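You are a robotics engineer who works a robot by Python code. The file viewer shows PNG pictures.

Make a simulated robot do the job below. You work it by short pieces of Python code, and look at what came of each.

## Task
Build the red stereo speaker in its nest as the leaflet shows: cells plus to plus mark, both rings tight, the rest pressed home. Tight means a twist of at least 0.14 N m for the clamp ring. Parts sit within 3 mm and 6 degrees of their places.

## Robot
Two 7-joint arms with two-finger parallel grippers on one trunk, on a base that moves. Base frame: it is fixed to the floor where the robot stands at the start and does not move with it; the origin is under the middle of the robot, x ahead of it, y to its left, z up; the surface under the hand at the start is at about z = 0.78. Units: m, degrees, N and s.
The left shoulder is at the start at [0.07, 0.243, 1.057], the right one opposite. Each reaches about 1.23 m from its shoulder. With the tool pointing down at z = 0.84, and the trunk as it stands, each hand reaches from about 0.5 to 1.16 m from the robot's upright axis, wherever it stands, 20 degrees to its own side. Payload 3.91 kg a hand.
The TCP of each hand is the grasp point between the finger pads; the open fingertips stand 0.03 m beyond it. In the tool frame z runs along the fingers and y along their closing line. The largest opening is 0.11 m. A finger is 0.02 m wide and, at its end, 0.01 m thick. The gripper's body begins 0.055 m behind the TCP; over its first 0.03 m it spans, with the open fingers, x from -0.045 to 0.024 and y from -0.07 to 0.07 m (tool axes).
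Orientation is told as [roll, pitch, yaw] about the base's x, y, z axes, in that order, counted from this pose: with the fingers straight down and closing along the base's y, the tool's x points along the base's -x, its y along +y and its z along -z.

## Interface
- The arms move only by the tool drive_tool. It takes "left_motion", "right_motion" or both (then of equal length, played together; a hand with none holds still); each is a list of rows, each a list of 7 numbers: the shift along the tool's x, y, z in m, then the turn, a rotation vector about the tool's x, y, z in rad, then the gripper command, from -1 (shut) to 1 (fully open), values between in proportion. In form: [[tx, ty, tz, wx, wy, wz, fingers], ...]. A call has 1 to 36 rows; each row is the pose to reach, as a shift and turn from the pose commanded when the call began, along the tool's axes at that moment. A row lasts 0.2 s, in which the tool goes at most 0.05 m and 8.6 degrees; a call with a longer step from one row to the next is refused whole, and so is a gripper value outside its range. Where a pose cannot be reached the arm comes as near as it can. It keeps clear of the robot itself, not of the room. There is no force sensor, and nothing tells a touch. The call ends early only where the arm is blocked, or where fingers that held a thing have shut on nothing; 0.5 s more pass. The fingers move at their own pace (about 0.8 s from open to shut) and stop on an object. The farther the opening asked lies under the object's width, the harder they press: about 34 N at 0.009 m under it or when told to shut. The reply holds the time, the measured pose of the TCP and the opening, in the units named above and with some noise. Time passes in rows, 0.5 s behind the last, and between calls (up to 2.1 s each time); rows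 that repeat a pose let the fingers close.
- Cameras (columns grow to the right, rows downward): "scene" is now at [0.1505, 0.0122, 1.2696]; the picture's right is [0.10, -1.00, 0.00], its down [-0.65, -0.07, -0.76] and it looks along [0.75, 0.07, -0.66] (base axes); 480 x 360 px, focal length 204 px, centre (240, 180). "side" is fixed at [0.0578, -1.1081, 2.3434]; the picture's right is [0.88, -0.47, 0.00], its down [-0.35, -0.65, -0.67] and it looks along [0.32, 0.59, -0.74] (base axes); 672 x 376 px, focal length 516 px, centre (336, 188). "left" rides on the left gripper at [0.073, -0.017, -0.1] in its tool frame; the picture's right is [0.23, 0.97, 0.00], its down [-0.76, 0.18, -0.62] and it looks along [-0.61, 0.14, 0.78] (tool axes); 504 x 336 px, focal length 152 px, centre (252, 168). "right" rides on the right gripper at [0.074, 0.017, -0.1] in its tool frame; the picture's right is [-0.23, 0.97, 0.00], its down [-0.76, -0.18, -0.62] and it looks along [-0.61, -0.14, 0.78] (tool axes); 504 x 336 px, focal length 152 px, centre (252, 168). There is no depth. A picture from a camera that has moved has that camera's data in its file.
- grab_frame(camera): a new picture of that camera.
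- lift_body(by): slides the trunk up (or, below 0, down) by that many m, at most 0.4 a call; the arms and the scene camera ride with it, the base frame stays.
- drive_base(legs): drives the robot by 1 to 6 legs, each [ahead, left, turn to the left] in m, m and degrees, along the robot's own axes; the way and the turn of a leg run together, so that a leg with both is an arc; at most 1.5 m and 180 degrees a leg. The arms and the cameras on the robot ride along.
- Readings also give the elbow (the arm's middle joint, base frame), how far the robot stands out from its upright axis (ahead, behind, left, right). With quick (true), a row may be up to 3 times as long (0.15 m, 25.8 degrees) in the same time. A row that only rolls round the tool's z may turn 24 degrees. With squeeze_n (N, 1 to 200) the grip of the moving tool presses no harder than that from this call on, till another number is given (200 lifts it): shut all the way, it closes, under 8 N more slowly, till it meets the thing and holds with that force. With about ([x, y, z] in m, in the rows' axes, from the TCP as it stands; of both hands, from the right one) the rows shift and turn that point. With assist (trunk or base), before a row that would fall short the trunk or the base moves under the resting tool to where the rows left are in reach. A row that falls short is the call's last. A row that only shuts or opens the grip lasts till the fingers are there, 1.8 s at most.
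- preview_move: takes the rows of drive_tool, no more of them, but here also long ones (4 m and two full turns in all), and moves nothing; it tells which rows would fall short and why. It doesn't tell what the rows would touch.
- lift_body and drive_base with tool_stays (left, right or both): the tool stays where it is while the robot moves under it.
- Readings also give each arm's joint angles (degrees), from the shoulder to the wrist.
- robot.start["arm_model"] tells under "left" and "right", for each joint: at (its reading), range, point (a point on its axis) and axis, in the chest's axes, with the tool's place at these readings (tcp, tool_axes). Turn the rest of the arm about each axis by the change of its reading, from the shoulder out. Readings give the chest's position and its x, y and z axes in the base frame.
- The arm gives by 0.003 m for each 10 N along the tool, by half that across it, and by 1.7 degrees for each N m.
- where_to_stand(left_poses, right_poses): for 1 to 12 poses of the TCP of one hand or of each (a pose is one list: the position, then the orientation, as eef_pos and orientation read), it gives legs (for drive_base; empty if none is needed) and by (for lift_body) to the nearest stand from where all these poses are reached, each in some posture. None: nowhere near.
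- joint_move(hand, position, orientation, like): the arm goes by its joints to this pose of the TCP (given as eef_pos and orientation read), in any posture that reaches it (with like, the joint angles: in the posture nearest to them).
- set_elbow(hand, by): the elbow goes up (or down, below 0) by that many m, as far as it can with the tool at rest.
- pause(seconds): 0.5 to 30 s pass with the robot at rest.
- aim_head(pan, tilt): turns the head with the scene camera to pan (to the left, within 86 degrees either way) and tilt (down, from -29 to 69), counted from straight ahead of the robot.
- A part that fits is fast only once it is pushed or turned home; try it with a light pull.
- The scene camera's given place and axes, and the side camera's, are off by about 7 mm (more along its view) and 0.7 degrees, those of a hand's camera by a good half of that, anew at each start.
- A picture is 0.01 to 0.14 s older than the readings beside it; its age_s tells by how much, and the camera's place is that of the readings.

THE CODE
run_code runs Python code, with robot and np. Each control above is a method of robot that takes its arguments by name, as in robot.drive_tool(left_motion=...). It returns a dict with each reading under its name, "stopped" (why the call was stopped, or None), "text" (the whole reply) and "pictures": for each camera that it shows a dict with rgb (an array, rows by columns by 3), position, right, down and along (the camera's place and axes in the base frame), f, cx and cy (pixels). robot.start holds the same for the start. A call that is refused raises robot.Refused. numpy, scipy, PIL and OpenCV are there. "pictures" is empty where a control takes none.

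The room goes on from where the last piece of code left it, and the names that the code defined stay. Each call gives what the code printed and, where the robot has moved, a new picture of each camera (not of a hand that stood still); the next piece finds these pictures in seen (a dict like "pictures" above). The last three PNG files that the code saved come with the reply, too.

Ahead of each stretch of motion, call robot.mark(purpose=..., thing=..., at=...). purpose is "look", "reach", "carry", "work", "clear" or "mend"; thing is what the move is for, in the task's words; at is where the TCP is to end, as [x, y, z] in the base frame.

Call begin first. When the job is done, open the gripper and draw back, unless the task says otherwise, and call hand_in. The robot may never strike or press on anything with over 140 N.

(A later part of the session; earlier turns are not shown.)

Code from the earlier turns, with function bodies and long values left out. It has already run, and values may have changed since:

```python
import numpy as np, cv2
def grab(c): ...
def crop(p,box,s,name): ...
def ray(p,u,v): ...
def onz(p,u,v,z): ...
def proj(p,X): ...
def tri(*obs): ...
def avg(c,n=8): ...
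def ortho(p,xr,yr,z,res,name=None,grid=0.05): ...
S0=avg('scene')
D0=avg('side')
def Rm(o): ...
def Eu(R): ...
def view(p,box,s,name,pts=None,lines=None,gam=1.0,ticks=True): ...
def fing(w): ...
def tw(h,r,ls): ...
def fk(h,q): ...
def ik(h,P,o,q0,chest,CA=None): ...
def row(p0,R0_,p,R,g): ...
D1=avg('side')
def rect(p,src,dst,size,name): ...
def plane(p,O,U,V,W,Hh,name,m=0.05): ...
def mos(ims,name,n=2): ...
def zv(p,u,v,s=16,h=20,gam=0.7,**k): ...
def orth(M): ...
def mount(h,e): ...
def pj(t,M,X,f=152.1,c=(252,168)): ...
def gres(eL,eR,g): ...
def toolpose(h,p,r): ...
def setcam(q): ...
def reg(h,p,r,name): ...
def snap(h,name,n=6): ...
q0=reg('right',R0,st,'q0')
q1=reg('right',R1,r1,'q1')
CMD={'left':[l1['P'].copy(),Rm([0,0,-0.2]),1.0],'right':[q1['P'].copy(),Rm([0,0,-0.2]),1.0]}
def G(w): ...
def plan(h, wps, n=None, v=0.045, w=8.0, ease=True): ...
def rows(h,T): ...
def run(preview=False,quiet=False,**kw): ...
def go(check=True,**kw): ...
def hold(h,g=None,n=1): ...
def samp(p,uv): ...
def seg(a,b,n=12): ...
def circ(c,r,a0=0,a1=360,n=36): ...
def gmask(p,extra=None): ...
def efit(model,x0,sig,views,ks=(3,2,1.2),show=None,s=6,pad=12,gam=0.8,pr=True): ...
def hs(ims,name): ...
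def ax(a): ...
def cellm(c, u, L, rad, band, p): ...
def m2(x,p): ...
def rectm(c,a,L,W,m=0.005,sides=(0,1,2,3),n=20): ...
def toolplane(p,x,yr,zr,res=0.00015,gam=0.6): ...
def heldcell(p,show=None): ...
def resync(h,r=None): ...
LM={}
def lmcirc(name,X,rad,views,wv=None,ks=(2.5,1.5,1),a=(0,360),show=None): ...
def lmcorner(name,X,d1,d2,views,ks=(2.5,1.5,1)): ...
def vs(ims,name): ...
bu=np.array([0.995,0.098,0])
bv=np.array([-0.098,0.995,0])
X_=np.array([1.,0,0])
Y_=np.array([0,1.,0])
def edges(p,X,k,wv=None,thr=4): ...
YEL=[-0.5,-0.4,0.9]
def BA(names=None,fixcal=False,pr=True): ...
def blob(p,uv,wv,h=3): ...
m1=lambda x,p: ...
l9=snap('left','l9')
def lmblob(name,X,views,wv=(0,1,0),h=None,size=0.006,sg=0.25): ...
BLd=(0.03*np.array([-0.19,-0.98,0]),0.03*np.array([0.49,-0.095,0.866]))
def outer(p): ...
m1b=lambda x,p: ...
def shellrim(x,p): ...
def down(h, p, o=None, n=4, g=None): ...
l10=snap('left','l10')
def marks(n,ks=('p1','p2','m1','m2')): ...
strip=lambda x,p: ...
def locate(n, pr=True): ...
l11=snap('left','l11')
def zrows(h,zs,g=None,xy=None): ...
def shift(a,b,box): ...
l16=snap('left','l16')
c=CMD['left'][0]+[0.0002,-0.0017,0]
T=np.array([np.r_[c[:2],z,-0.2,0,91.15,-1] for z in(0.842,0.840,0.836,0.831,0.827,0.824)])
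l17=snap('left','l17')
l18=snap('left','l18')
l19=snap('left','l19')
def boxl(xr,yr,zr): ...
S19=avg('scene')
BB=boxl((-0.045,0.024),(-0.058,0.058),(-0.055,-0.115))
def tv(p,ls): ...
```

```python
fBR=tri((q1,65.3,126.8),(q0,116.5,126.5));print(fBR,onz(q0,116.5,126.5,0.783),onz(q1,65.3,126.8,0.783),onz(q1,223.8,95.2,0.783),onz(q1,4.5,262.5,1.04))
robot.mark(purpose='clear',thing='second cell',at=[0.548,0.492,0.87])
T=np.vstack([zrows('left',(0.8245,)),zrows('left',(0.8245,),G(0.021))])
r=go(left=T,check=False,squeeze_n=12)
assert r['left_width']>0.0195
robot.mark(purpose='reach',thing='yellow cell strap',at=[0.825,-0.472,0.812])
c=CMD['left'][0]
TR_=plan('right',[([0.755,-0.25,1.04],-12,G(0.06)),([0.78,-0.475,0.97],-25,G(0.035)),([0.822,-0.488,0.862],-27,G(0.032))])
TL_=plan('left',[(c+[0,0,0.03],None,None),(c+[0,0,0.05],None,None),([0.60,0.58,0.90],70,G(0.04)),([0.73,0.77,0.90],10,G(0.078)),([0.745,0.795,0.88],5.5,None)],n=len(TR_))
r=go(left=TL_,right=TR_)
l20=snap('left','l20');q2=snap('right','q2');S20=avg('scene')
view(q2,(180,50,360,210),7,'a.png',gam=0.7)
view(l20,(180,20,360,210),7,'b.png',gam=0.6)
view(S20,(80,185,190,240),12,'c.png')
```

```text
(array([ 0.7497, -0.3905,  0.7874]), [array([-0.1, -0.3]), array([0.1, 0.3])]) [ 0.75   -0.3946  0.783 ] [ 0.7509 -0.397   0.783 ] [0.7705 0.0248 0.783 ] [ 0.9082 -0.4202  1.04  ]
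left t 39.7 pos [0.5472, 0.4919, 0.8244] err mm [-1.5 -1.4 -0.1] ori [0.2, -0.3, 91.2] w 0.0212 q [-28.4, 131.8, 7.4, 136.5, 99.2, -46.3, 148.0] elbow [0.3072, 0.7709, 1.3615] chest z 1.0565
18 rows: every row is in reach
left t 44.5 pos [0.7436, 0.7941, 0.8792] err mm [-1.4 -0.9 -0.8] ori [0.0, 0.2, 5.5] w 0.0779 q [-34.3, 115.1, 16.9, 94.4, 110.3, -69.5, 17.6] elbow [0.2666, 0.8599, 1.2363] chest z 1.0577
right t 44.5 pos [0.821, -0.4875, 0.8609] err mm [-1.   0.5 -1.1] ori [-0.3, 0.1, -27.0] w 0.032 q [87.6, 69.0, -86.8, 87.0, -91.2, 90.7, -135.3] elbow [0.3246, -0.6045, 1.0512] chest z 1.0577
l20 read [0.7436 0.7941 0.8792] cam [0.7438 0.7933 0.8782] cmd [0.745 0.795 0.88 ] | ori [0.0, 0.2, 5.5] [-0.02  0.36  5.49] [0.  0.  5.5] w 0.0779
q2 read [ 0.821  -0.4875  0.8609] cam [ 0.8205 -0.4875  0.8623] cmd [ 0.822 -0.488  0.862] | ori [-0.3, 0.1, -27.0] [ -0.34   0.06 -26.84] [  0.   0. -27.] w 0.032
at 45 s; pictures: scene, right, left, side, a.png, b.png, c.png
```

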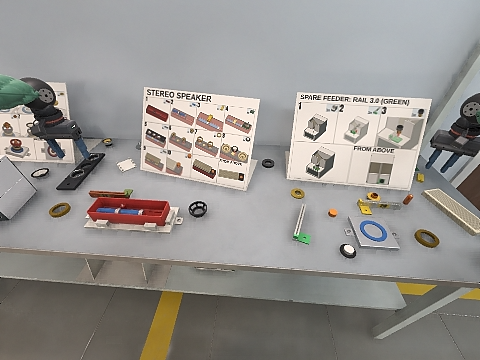

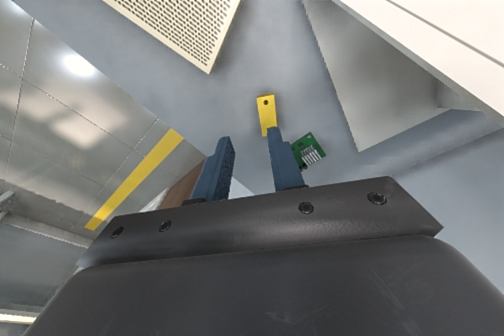

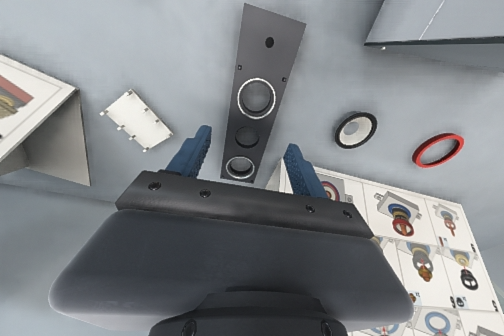

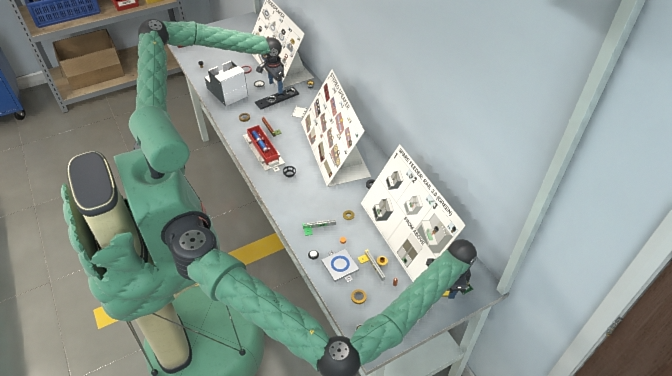

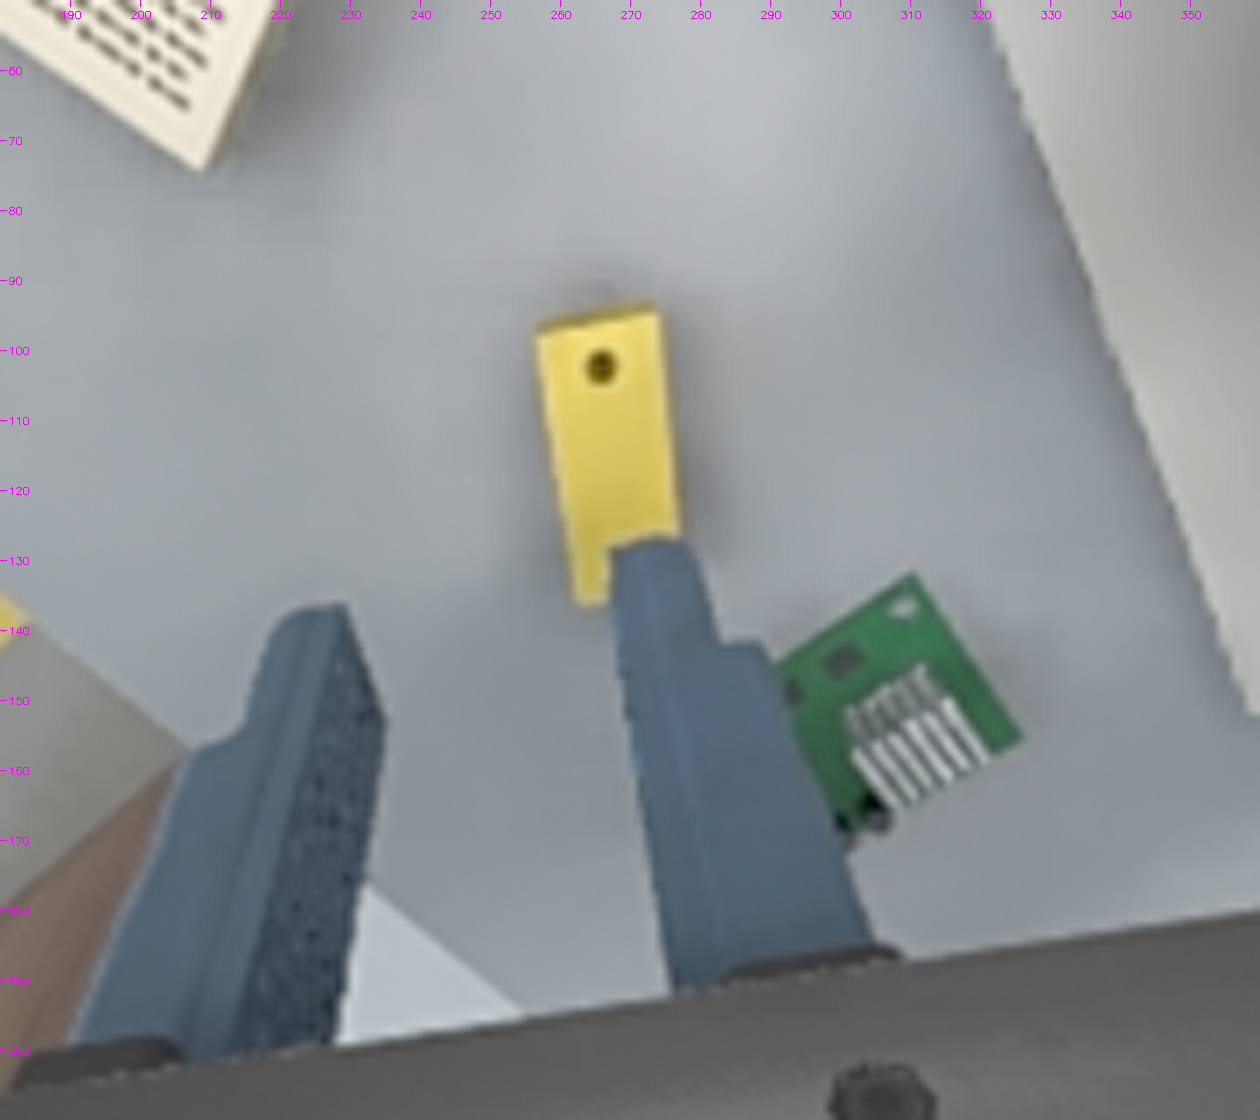

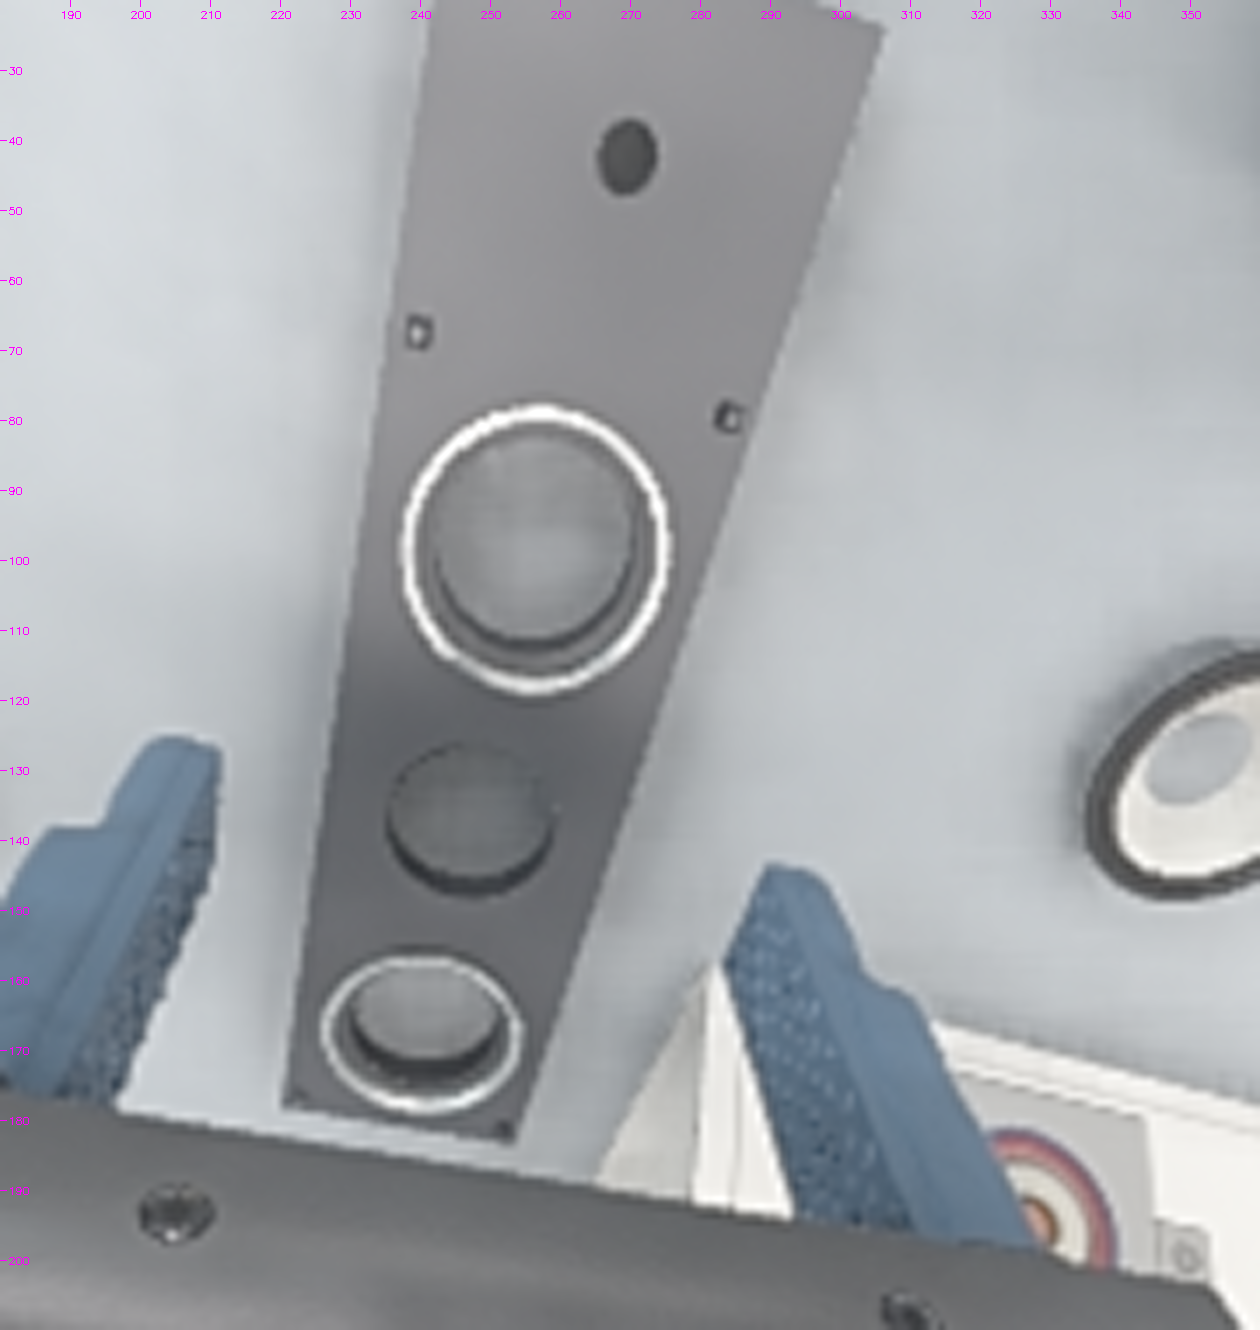

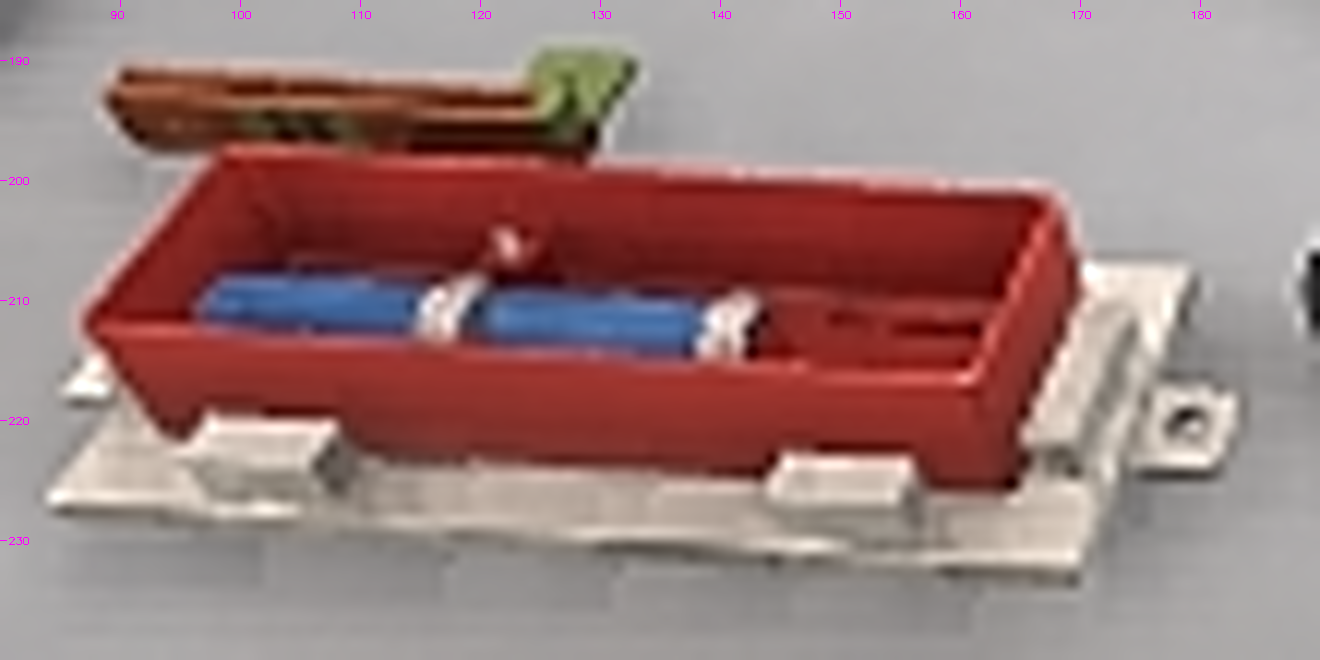

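```python
print('foot',onz(q2,302,0,0.781),onz(q2,322,52,0.781),onz(q2,359,152,0.781))
for z in(0.785,0.788,0.791): print(z,[onz(q2,u,v,z)[:2] for u,v in((256.3,97.7),(274.2,94.5),(262,136.7),(265.8,102.3))])
print('bottom edge',onz(q2,256.7,95.3,0.7795),onz(q2,273.5,92.3,0.7795))
hs([ortho(q2,(0.78,0.96),(-0.53,-0.38),0.788,0.0002,None,0.02),view(q2,(245,85,290,145),12,None)],'a.png')
D20=avg('side')
hs([view(D1,(432,272,478,304),16,None),view(S0,(368,155,392,180),16,None)],'b.png')
print('pcb',[onz(q2,u,v,0.7815)[:2] for u,v in((310.5,131.5),(326.5,155.5),(309,136.7))])
```

```text
foot [ 0.7722 -0.3954  0.781 ] [ 0.8126 -0.397   0.781 ] [ 0.9452 -0.4039  0.781 ]
0.785 [array([ 0.804 , -0.4665]), array([ 0.8134, -0.4503]), array([ 0.8433, -0.4891]), array([ 0.814 , -0.4616])]
0.788 [array([ 0.8034, -0.466 ]), array([ 0.8126, -0.4502]), array([ 0.842 , -0.4883]), array([ 0.8132, -0.4612])]
0.791 [array([ 0.8028, -0.4656]), array([ 0.8118, -0.45  ]), array([ 0.8407, -0.4874]), array([ 0.8125, -0.4609])]
bottom edge [ 0.8035 -0.4654  0.7795] [ 0.8125 -0.45    0.7795]
pcb [array([ 0.8768, -0.4403]), array([ 0.9228, -0.4396]), array([ 0.882 , -0.4449])]
at 45 s; pictures: a.png, b.png
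```

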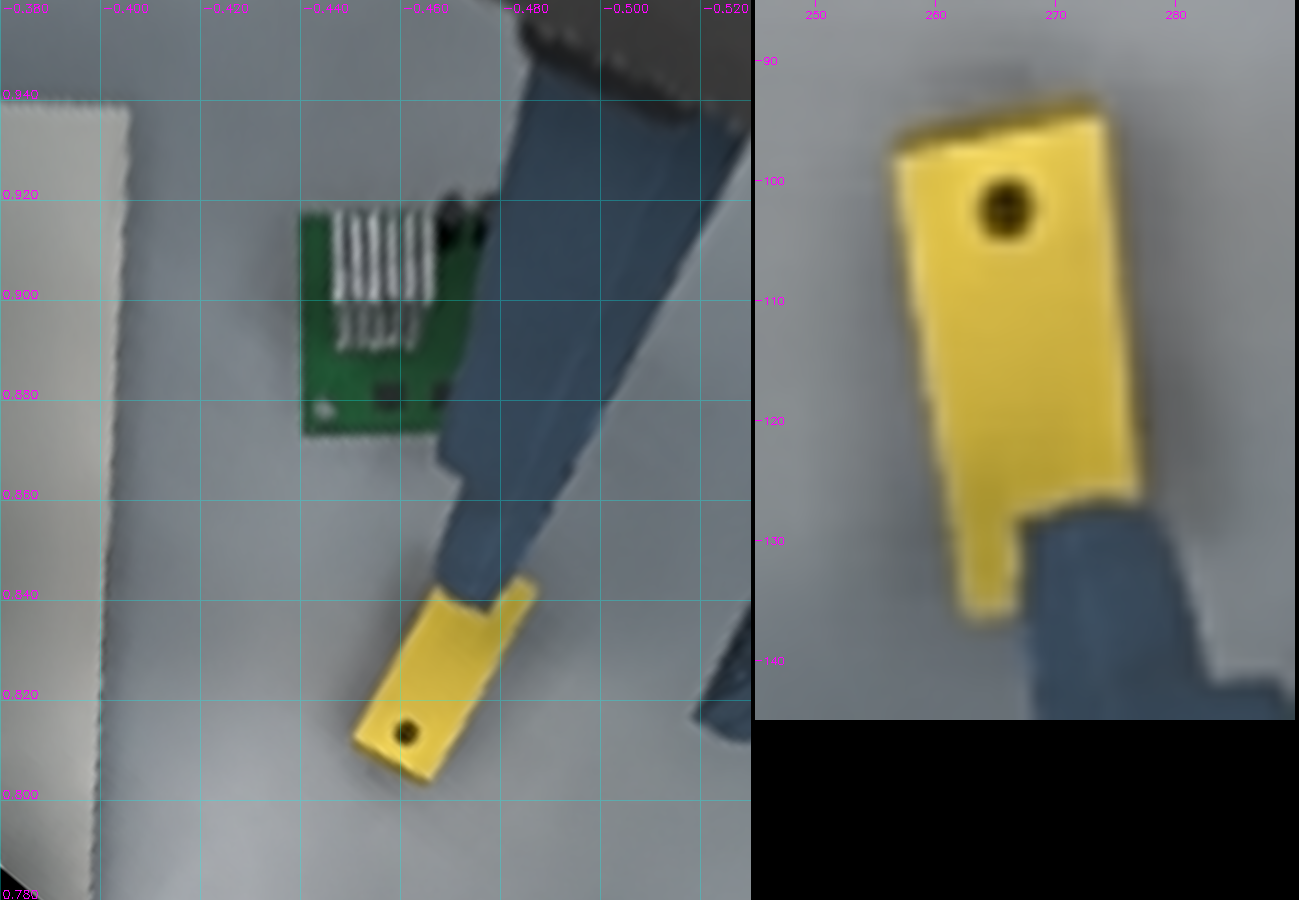

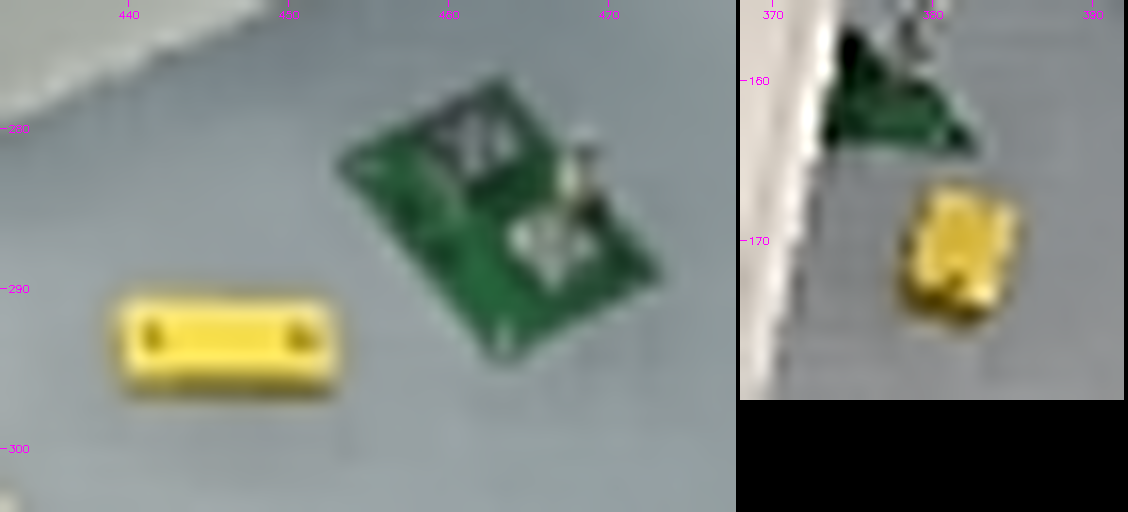

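```python
def strapm(x,p):
    u,v=ax(x[3]);c=x[:3]
    o=rectm(c,x[3],x[4],x[5],m=0.0015,n=16)
    return o[:3]+[(o[3],None)]+[circ(c-u*x[6]/2,x[7],n=14),circ(c+u*x[6]/2,x[7],n=14)]
xs1=efit(strapm,[0.8273,-0.469,0.788,-30,0.045,0.018,0.033,0.0023],[.003,.003,1e-5,3,.002,.002,.002,.001],[q2],ks=(1.5,1))
robot.mark(purpose='reach',thing='yellow cell strap',at=[0.8273,-0.469,0.811])
T=plan('right',[([xs1[0],xs1[1]-0.002,0.835],xs1[3],None),([xs1[0]+0.0005,xs1[1],0.814],None,None)],n=5)
r=go(right=T)
q3=snap('right','q3')
xs2=efit(strapm,xs1,[.003,.003,1e-5,3,.002,.002,.002,.001],[q3],ks=(2,1.5,1),show='a.png')
xs3=efit(strapm,xs2,[.003,.003,.005,3,.002,.002,.002,.001],[q2,q3],ks=(1.5,1))
view(q3,(200,90,380,210),7,'b.png',gam=0.7)
```

```text
fit [  0.8275  -0.4691   0.788  -29.3034   0.0443   0.0181   0.0321   0.0023] 
 sd [0.0002 0.0001 0.     0.3418 0.0005 0.0002 0.0005 0.0001] rms px 0.12 n 50
5 rows: every row is in reach
right t 45.9 pos [0.8257, -0.4705, 0.8145] err mm [-2.3 -1.4  0.5] ori [-0.1, -0.2, -29.1] w 0.032 q [85.4, 67.8, -88.9, 87.2, -91.9, 86.3, -131.7] elbow [0.3359, -0.5961, 1.0416] chest z 1.0573
q3 read [ 0.8257 -0.4705  0.8145] cam [ 0.827  -0.4709  0.8153] cmd [ 0.828  -0.4691  0.814 ] | ori [-0.1, -0.2, -29.1] [ -0.08  -0.15 -29.13] [  0.    0.  -29.3] w 0.032
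fit [  0.8267  -0.4681   0.788  -29.1328   0.0444   0.0183   0.0323   0.0024] 
 sd [0.0001 0.0001 0.     0.2029 0.0002 0.0001 0.0002 0.0001] rms px 0.17 n 76
fit [  0.8287  -0.4697   0.7836 -29.1639   0.0458   0.0188   0.0331   0.0024] 
 sd [0.0002 0.0002 0.0005 0.1838 0.0003 0.0001 0.0003 0.0001] rms px 0.24 n 126
at 46 s; pictures: scene, right, side, a.png, b.png
```

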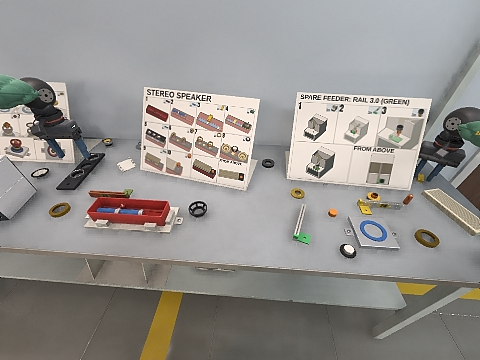

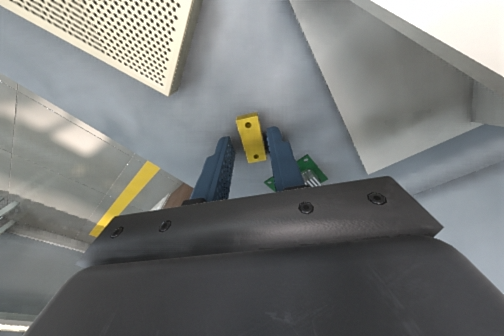

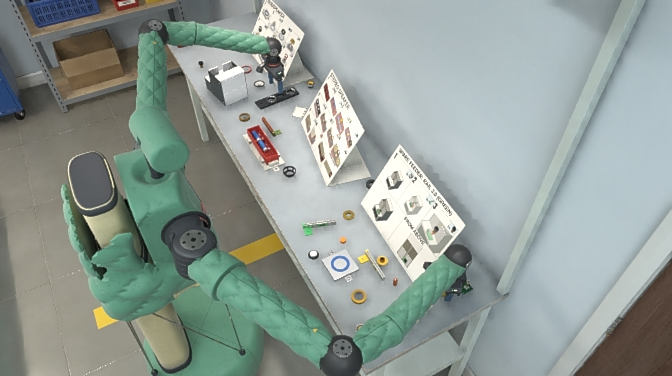

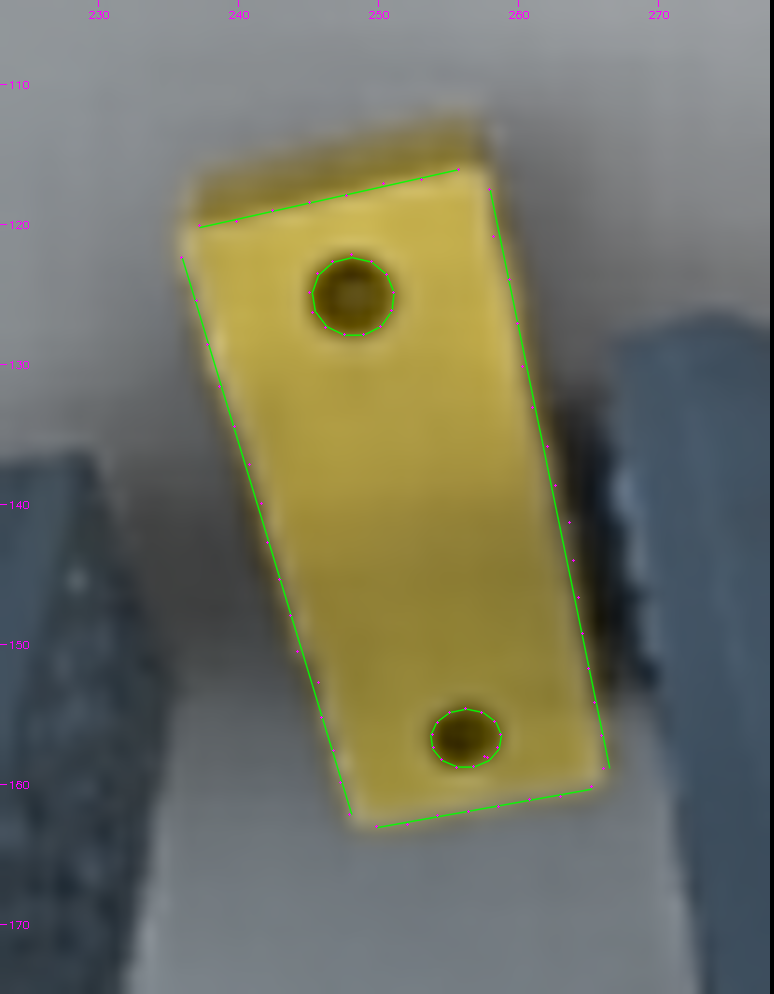

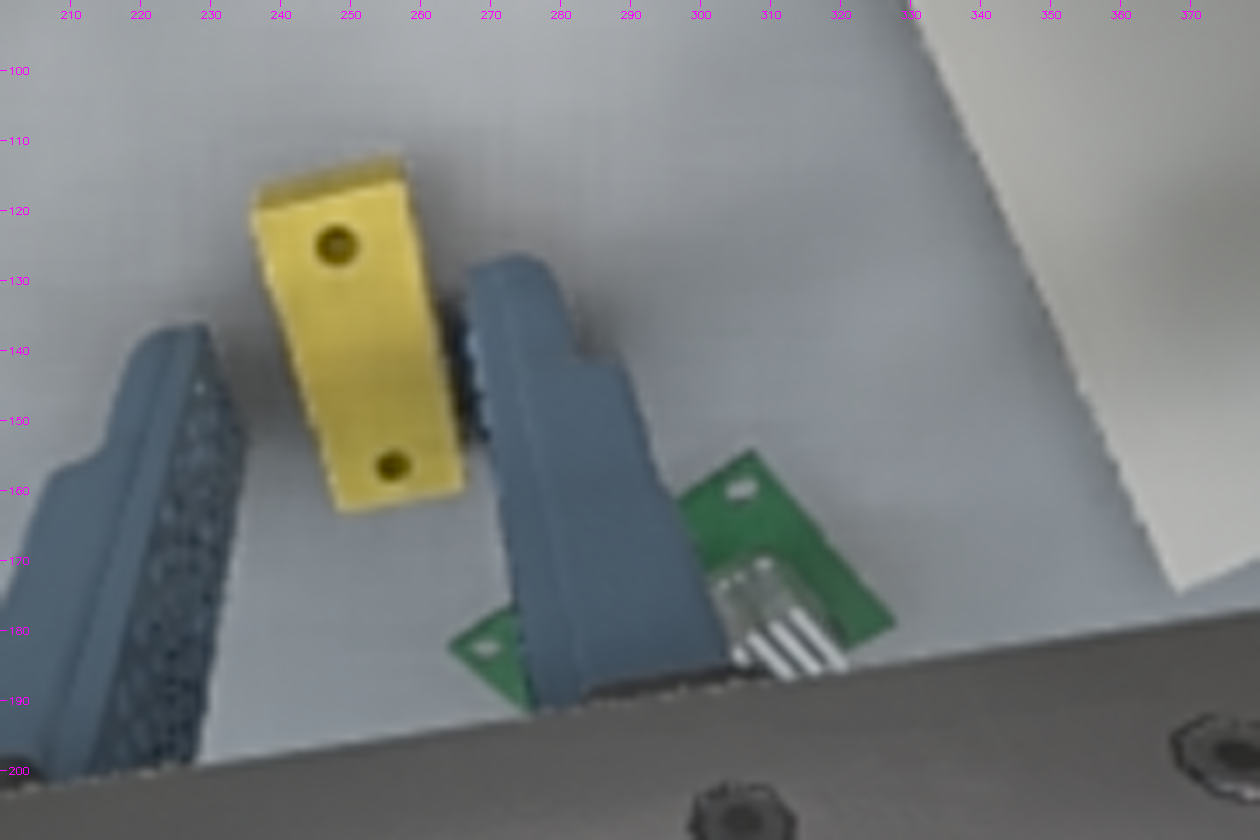

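```python
robot.mark(purpose='reach',thing='yellow cell strap',at=[0.8267,-0.468,0.8105])
T=plan('right',[(CMD['right'][0]+[0,0.0021,-0.004],None,None)],n=1);T=np.vstack([T,T]);T[1,6]=-1
r=go(right=T,check=False,squeeze_n=12)
q4=snap('right','q4')
xs4=efit(strapm,xs2,[.003,.003,1e-5,3,.002,.002,.002,.001],[q4],ks=(2,1.5,1));print(q4['R'].T@(xs4[:3]-q4['P']))
assert 0.016<r['right_width']<0.02 and q4['P'][2]<0.8118
robot.mark(purpose='carry',thing='yellow cell strap',at=[0.5472,0.5288,0.843])
c=CMD['right'][0]
r=go(right=plan('right',[(c+[-0.002,-0.002,0.025],None,None)],n=2),check=False)
q5=snap('right','q5');print(shift(q4,q5,(241,121,256,135)))
hs([view(p,(215,100,295,180),8,None,gam=0.7) for p in(q4,q5)],'a.png')
```

```text
right t 47.9 pos [0.8259, -0.469, 0.8108] err mm [-2.1 -2.   0.8] ori [-0.3, 0.1, -29.0] w 0.0173 q [85.2, 67.7, -88.9, 87.2, -92.0, 86.3, -131.5] elbow [0.3369, -0.5993, 1.0365] chest z 1.0573
q4 read [ 0.8259 -0.469   0.8108] cam [ 0.8268 -0.4697  0.8119] cmd [ 0.828 -0.467  0.81 ] | ori [-0.3, 0.1, -29.0] [ -0.29   0.03 -29.14] [  0.    0.  -29.3] w 0.0173
fit [  0.8265  -0.47     0.788  -29.0534   0.0442   0.0182   0.0324   0.0024] 
 sd [0.0001 0.0001 0.     0.2614 0.0002 0.0003 0.0002 0.0001] rms px 0.11 n 46
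[-0.0005 -0.0003  0.0234]
right t 48.8 pos [0.8245, -0.47, 0.8365] err mm [-1.5 -1.   1.5] ori [-0.3, 0.1, -29.0] w 0.0173 q [86.5, 68.0, -88.0, 87.6, -91.6, 88.5, -131.5] elbow [0.3345, -0.5996, 1.0428] chest z 1.0573
q5 read [ 0.8245 -0.47    0.8365] cam [ 0.8238 -0.4706  0.8384] cmd [ 0.826 -0.469  0.835] | ori [-0.3, 0.1, -29.0] [ -0.32  -0.   -29.15] [  0.    0.  -29.3] w 0.0173
[-0.04  0.12]
at 49 s; pictures: scene, right, side, a.png
```

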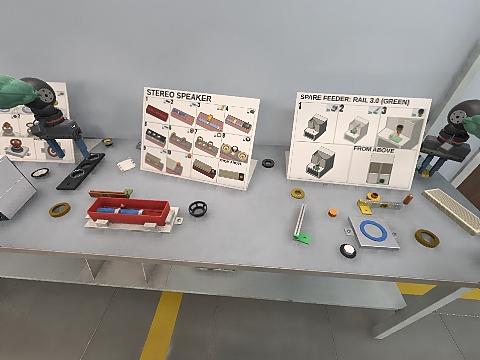

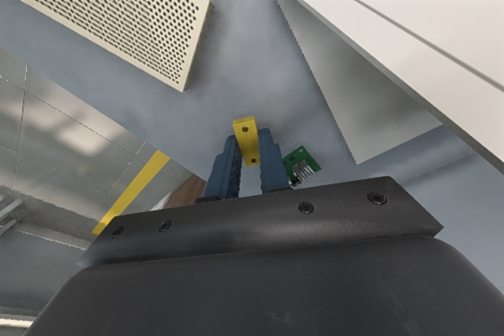

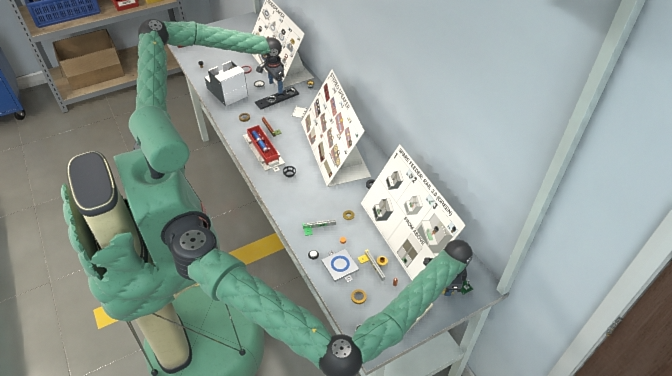

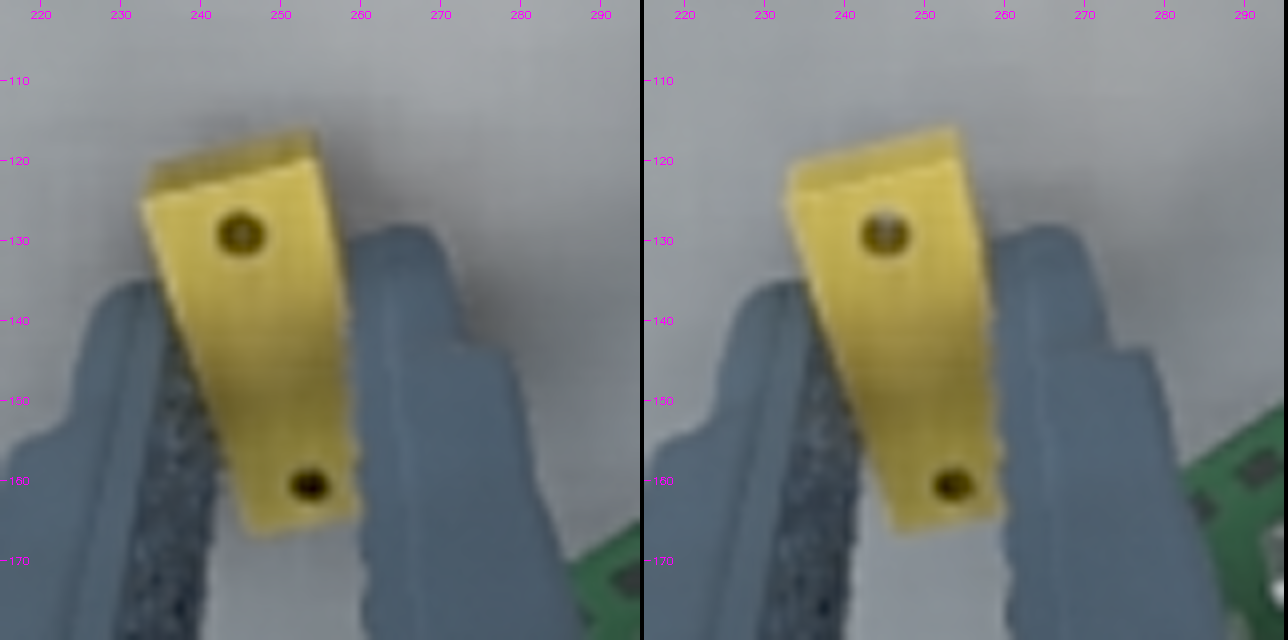

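```python
robot.mark(purpose='carry',thing='yellow cell strap',at=[0.5472,0.5288,0.875])
T=plan('right',[([0.76,-0.48,0.89],-27,None),([0.64,-0.33,0.92],-20,None),([0.56,0.2,0.92],-3,None),([0.5472,0.51,0.89],1,None),([0.5472,0.5288,0.877],1,None)])
T=np.vstack([T,T[-1:]-[0,0,0.002,0,0,0,0]])
r=go(right=T)
q6=snap('right','q6');print(shift(q5,q6,(241,121,256,135)))
view(q6,(110,50,350,190),6,'a.png',gam=0.6,pts=[LM[k]['X'] for k in('p1','p2','m1','m2','t1','t2','nest1')])
```

```text
29 rows: every row is in reach
right t 55.6 pos [0.5444, 0.528, 0.8748] err mm [-2.8 -0.8 -0.2] ori [0.0, 0.0, 0.6] w 0.0173 q [92.0, -11.2, -90.1, 93.3, -88.6, 89.2, -76.4] elbow [0.619, 0.0278, 1.0773] chest z 1.0581
q6 read [0.5444 0.528  0.8748] cam [0.5455 0.5282 0.8757] cmd [0.5472 0.5288 0.875 ] | ori [0.0, 0.0, 0.6] [-0.02 -0.06  0.72] [0. 0. 1.] w 0.0173
[-0.19  0.09]
at 56 s; pictures: scene, right, side, a.png
```

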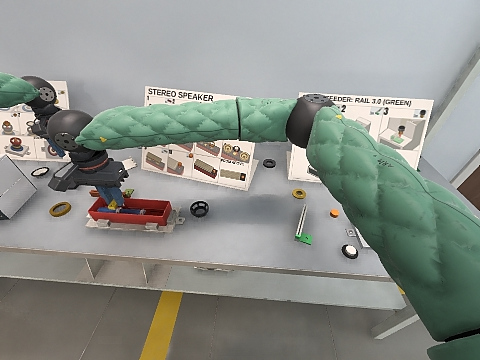

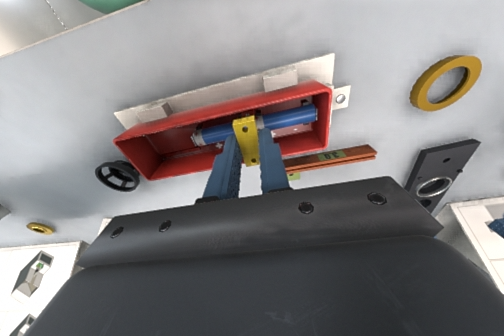

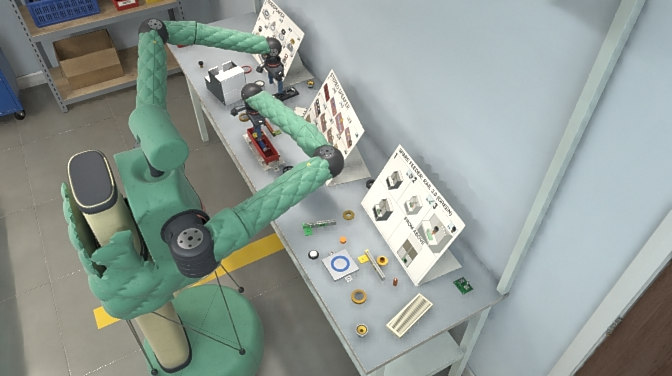

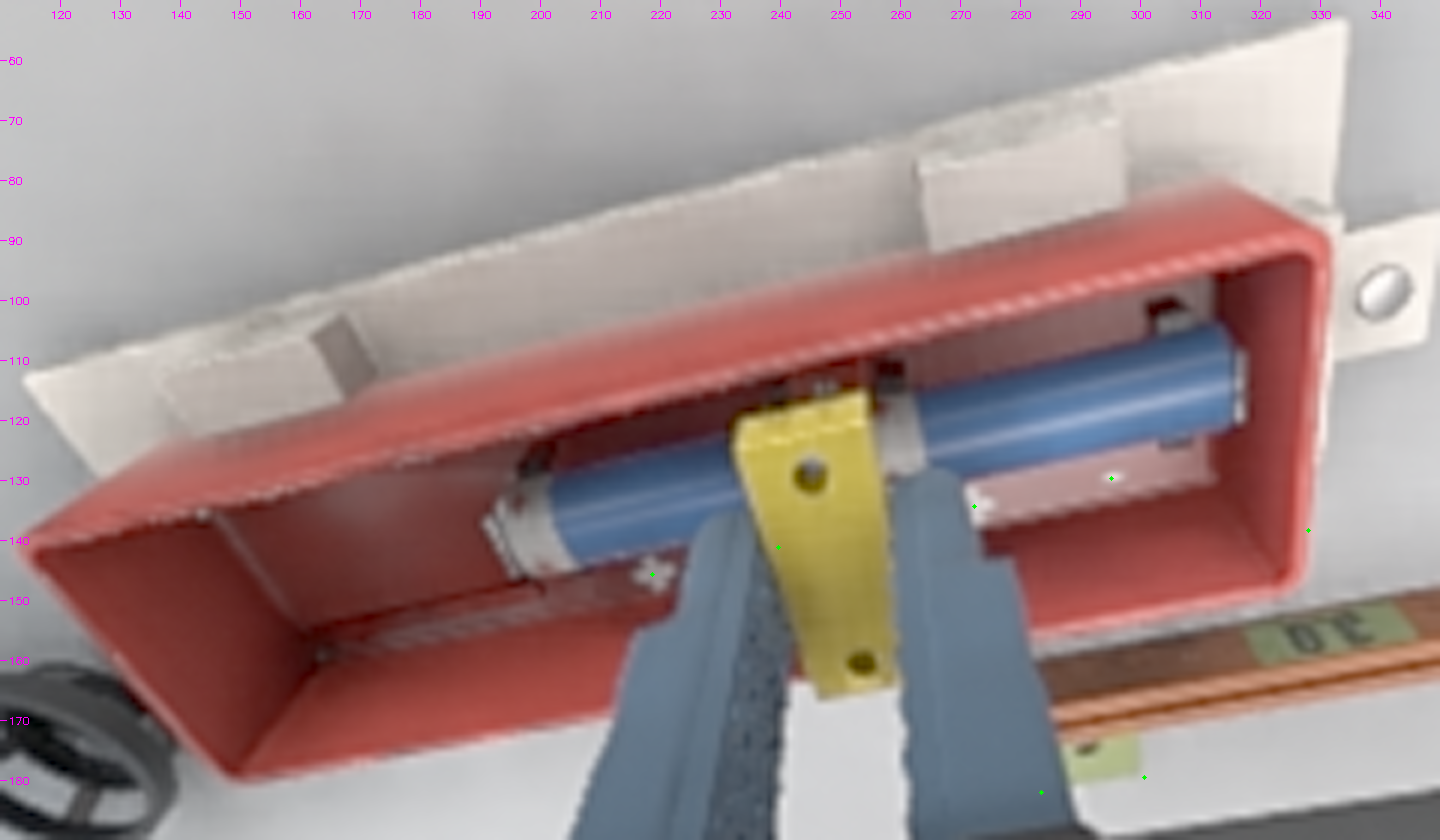

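```python
LM['m2']['o'].pop('l16',None)
lmblob('p2',LM['p2']['X'],['q6'],h=4,sg=0.2);lmblob('m1',LM['m1']['X'],['q6'],h=3,sg=0.2)
n2=onz(q6,335,52.5,0.786);n3=onz(q6,113.5,112,0.786);print(n2,n3)
vs([lmcorner('t2',LM['t2']['X'],-0.012*X_,-0.015*Y_,['q6']),lmcirc('ringL',LM['ringL']['X'],0.0265,['q6'],wv=YEL,ks=(1.5,1),a=(-60,220)),lmcorner('bnl',LM['bnl']['X'],0.03*bu,-0.03*bv,['l20']),
 lmcorner('nest2',n2,0.018*X_,-0.02*Y_,['l0','l1','q6']),lmcorner('nest3',n3,0.018*X_,0.02*Y_,['l0','l1','q6']),lmcorner('BL',LM['BL']['X'],*BLd,['l14','l16','l17','l20']),
 lmcorner('bfr',LM['bfr']['X'],-0.03*bu,0.03*bv,['l20','l14'],ks=(1.5,1)),lmcorner('bfl',LM['bfl']['X'],-0.025*bu,-0.025*bv,['l20','l14'])],'b.png')
BA(['q6','l20','l9'])
def posts(x,p):
    u,v=ax(91);c=np.r_[x[:2],x[2]];o=[]
    for s in(-1,1):
        o+=rectm(c+s*v*x[3],91,x[4],x[5],m=0.001,n=12)
        o+=rectm(np.r_[x[:2],0.7935]+s*v*x[3],91,x[4],x[5],m=0.001,n=12,sides=(3,))
    return o
xp=efit(posts,[0.5472,0.5289,0.812,0.0162,0.012,0.009],[.002,.002,.004,.001,.001,.001],[l9,l10,l11],ks=(1.5,1),show='a.png')
def heldstrap(p,z=0.0234):
    def m(x,q):
        o=strapm(np.r_[x[0],x[1],0,x[2],0.0443,0.0182,0.0324,0.0024],q)
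        return [(c*[-1,1,-1]+[0,0,x[3]])@q['R'].T+q['P'] for c in o]
    q=dict(p);q['mask']=np.zeros((336,504),np.uint8)
    return efit(m,[0.0005,0,0,z],[.002,.002,1,.003],[q],ks=(1.5,1))
heldstrap(q5);heldstrap(q6)
```

```text
p2 q6 [219.4 145.6] [0.6 0. ] | 
m1 q6 [295.5 129.5] [ 0.3 -0.2] | 
[0.4999 0.6202 0.786 ] [0.5034 0.3693 0.786 ]
left [ 0.001   0.0031 -0.0089 -0.001   0.0057  0.0054] sd [0.0002 0.0004 0.0006 0.0014 0.001  0.0011] [ 0.0768 -0.0169 -0.1089]
right [ 0.0021  0.0017  0.0097 -0.0003 -0.0015 -0.0076] sd [0.0002 0.0004 0.0006 0.0021 0.0016 0.001 ] [ 0.0659  0.0175 -0.0935]
g [ 0.0095  0.0301  0.0229 -0.0633  0.0252  0.046   0.0007] rms 0.5590547040340438
l20 dP mm [-0.7  0.2  0.6] deg [-0.01  0.03  0.04] P [0.743  0.7939 0.8793] -cmd [-2.  -1.1 -0.7]
l9 dP mm [0.6 0.4 0. ] deg [0.01 0.01 0.07] P [0.5454 0.5667 0.8719] -cmd [-1.9 -1.3 -0.1]
q6 dP mm [-0.1 -0.3  0.2] deg [ 0.01 -0.01 -0.01] P [0.5449 0.5279 0.8755] -cmd [-2.3 -0.9  0.5]
BL [0.7723 0.5836 0.7845] sd [0.3 0.3 0.7] maxres 2.1
bfl [0.8486 0.8348 0.7926] sd [0.9 0.9 1.3] maxres 1.9
bnl [0.6346 0.8152 0.7915] sd [0.4 0.6 0.9] maxres 1.4
t1 [0.6641 0.5579 0.7829] sd [0.2 0.3 0.8] maxres 1.8
t2 [0.6637 0.5859 0.7835] sd [0.2 0.2 0.7] maxres 1.4
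ringL [0.5538 0.7369 0.7896] sd [0.4 0.6 1. ] maxres 0.4
bfr [0.855  0.7755 0.7918] sd [1.  0.6 1.4] maxres 1.8
p1 [0.5677 0.5505 0.794 ] sd [0.2 0.5 1.4] maxres 0.7
p2 [0.5687 0.4797 0.7945] sd [0.2 0.2 0.8] maxres 1.6
m1 [0.5671 0.5788 0.7943] sd [0.4 0.4 1. ] maxres 1.0
m2 [0.5683 0.5083 0.7941] sd [0.2 0.3 2. ] maxres 1.0
nest2 [0.5    0.6203 0.7858] sd [0.4 0.9 2.4] maxres 0.8
nest3 [0.5037 0.3718 0.7903] sd [0.4 0.9 1.4] maxres 0.5
fit [0.547  0.5286 0.8138 0.016  0.0117 0.0088] 
 sd [0.     0.0001 0.0003 0.     0.0001 0.0001] rms px 0.19 n 239
Traceback (most recent call last):
  File "code45", line 22, in <module>
    heldstrap(q5);heldstrap(q6)
    ~~~~~~~~~^^^^
  File "code45", line 21, in heldstrap
    return efit(m,[0.0005,0,0,z],[.002,.002,1,.003],[q],ks=(1.5,1))
  File "code15", line 40, in efit
    O=[[edges(p,cv(c)[0],k,cv(c)[1]) for c in model(x0+z*sig,p)] for p in views]
                                              ~~~~~^^^^^^^^^^^^
  File "code45", line 19, in m
    return [(c*[-1,1,-1]+[0,0,x[3]])@q['R'].T+q['P'] for c in o]
             ~^~~~~~~~~~
TypeError: can't multiply sequence by non-int of type 'list'
at 56 s; pictures: b.png, a.png
```

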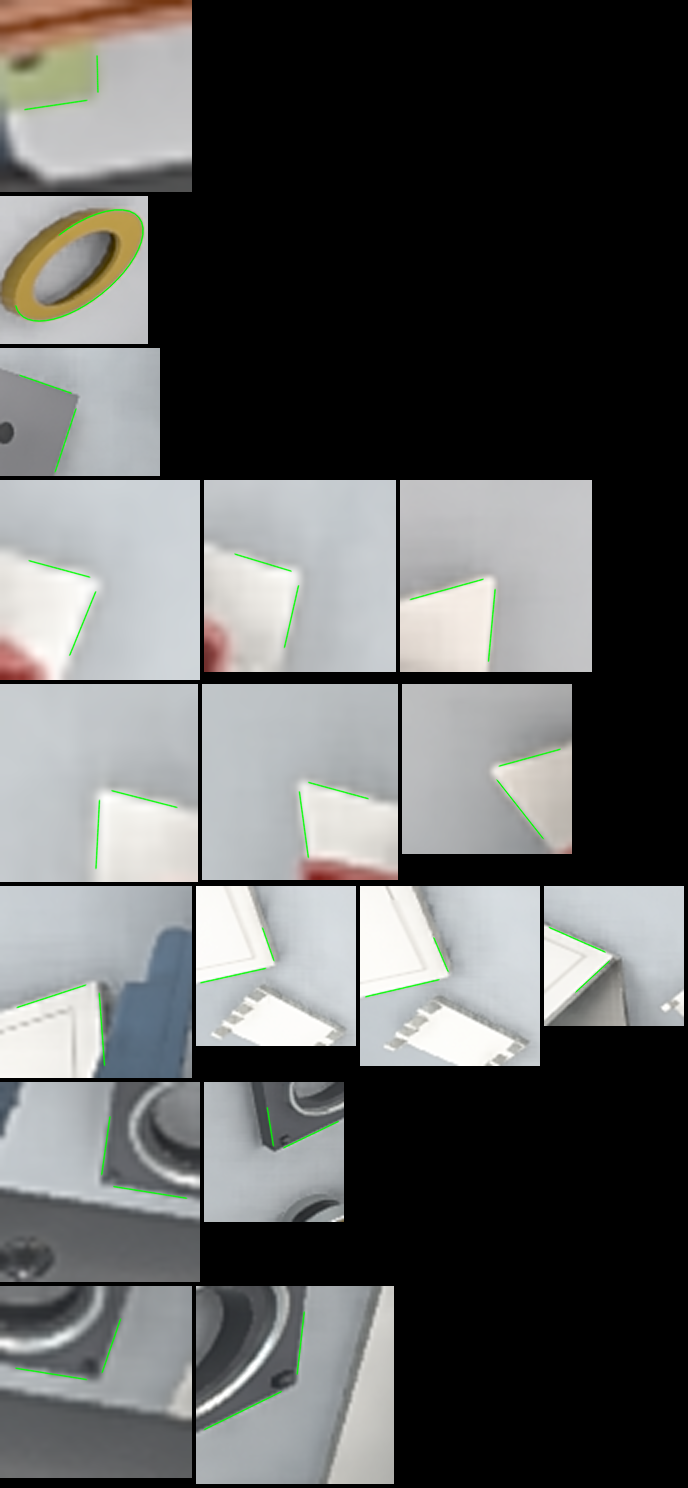

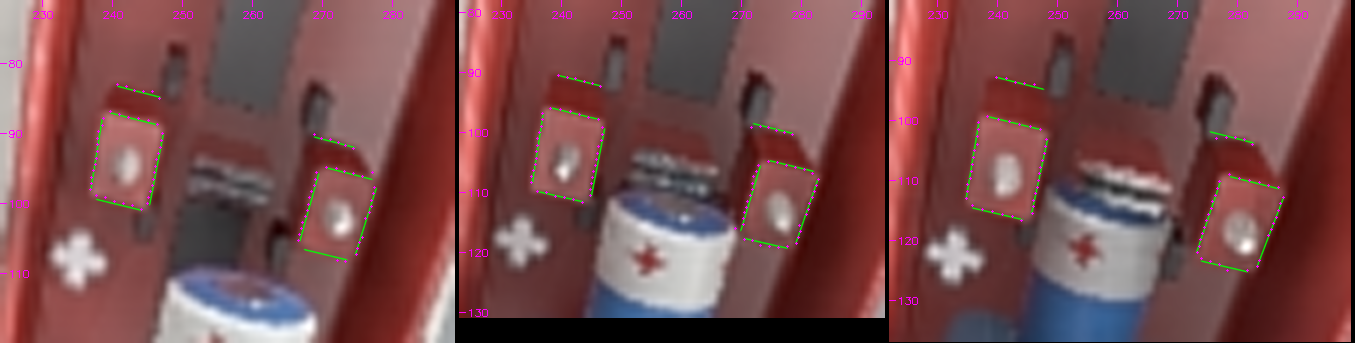

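```python
def intool(q,cs,z): return [((c[0] if isinstance(c,tuple) else c)*np.array([-1,1,-1])+[0,0,z])@q['R'].T+q['P'] for c in cs]
def nomask(p):
    q=dict(p);q['mask']=np.zeros((336,504),np.uint8);return q
def heldstrap(p,z=0.0225):
    m=lambda x,q:intool(q,strapm(np.r_[x[0],x[1],0,x[2],0.044,0.018,0.032,0.0024],q),x[3])
    return efit(m,[0.0,0,0,z],[.002,.002,1,.003],[nomask(p)],ks=(1.5,1))
hsx=heldstrap(q6)
robot.mark(purpose='carry',thing='yellow cell strap',at=[0.547,0.5286,0.8445])
r=go(right=down('right',[0.547-hsx[0]+0.0015,0.5286-hsx[1]+0.0006,0.8545],1.2,n=5))
q7=snap('right','q7')
def rmarks(n):
    lmblob('p2',LM['p2']['X'],[n],h=4.5,sg=0.2);lmblob('m1',LM['m1']['X'],[n],h=3.5,sg=0.2)
    lmcorner('nest2',LM['nest2']['X'],0.018*X_,-0.02*Y_,[n]);lmcorner('nest3',LM['nest3']['X'],0.018*X_,0.02*Y_,[n]);return locate(n)
rmarks('q7')
u,v=ax(91)
view(q7,(180,80,330,190),9,'a.png',gam=0.6,lines=[circ(np.r_[xp[:2],z]+v*0.016,0.0018) for z in(0.8135,)],pts=[LM[k]['X'] for k in('p1','p2','m1')])
```

```text
fit [ 0.001  -0.0005  0.1261  0.024 ] 
 sd [0.0002 0.0001 0.2409 0.0004] rms px 0.22 n 66
5 rows: every row is in reach
right t 56.8 pos [0.5461, 0.5281, 0.8531] err mm [-1.4 -1.6 -1.4] ori [-0.1, 0.0, 1.2] w 0.0173 q [90.9, -11.3, -91.5, 93.1, -89.8, 88.1, -77.0] elbow [0.6234, 0.0269, 1.0655] chest z 1.0581
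q7 read [0.5461 0.5281 0.8531] cam [0.5454 0.5277 0.8539] cmd [0.5475 0.5297 0.8545] | ori [-0.1, 0.0, 1.2] [-0.1  -0.01  1.25] [0.  0.  1.2] w 0.0173
p2 q7 [215.2 154.9] [-0.  1.] | 
m1 q7 [299.6 137.7] [-0.1 -0. ] | 
q7 P [0.5456 0.528  0.8533] -cmd [-1.9 -1.7 -1.2] ori [-0.07  0.    1.21] res 3.9
at 57 s; pictures: scene, right, side, a.png
```

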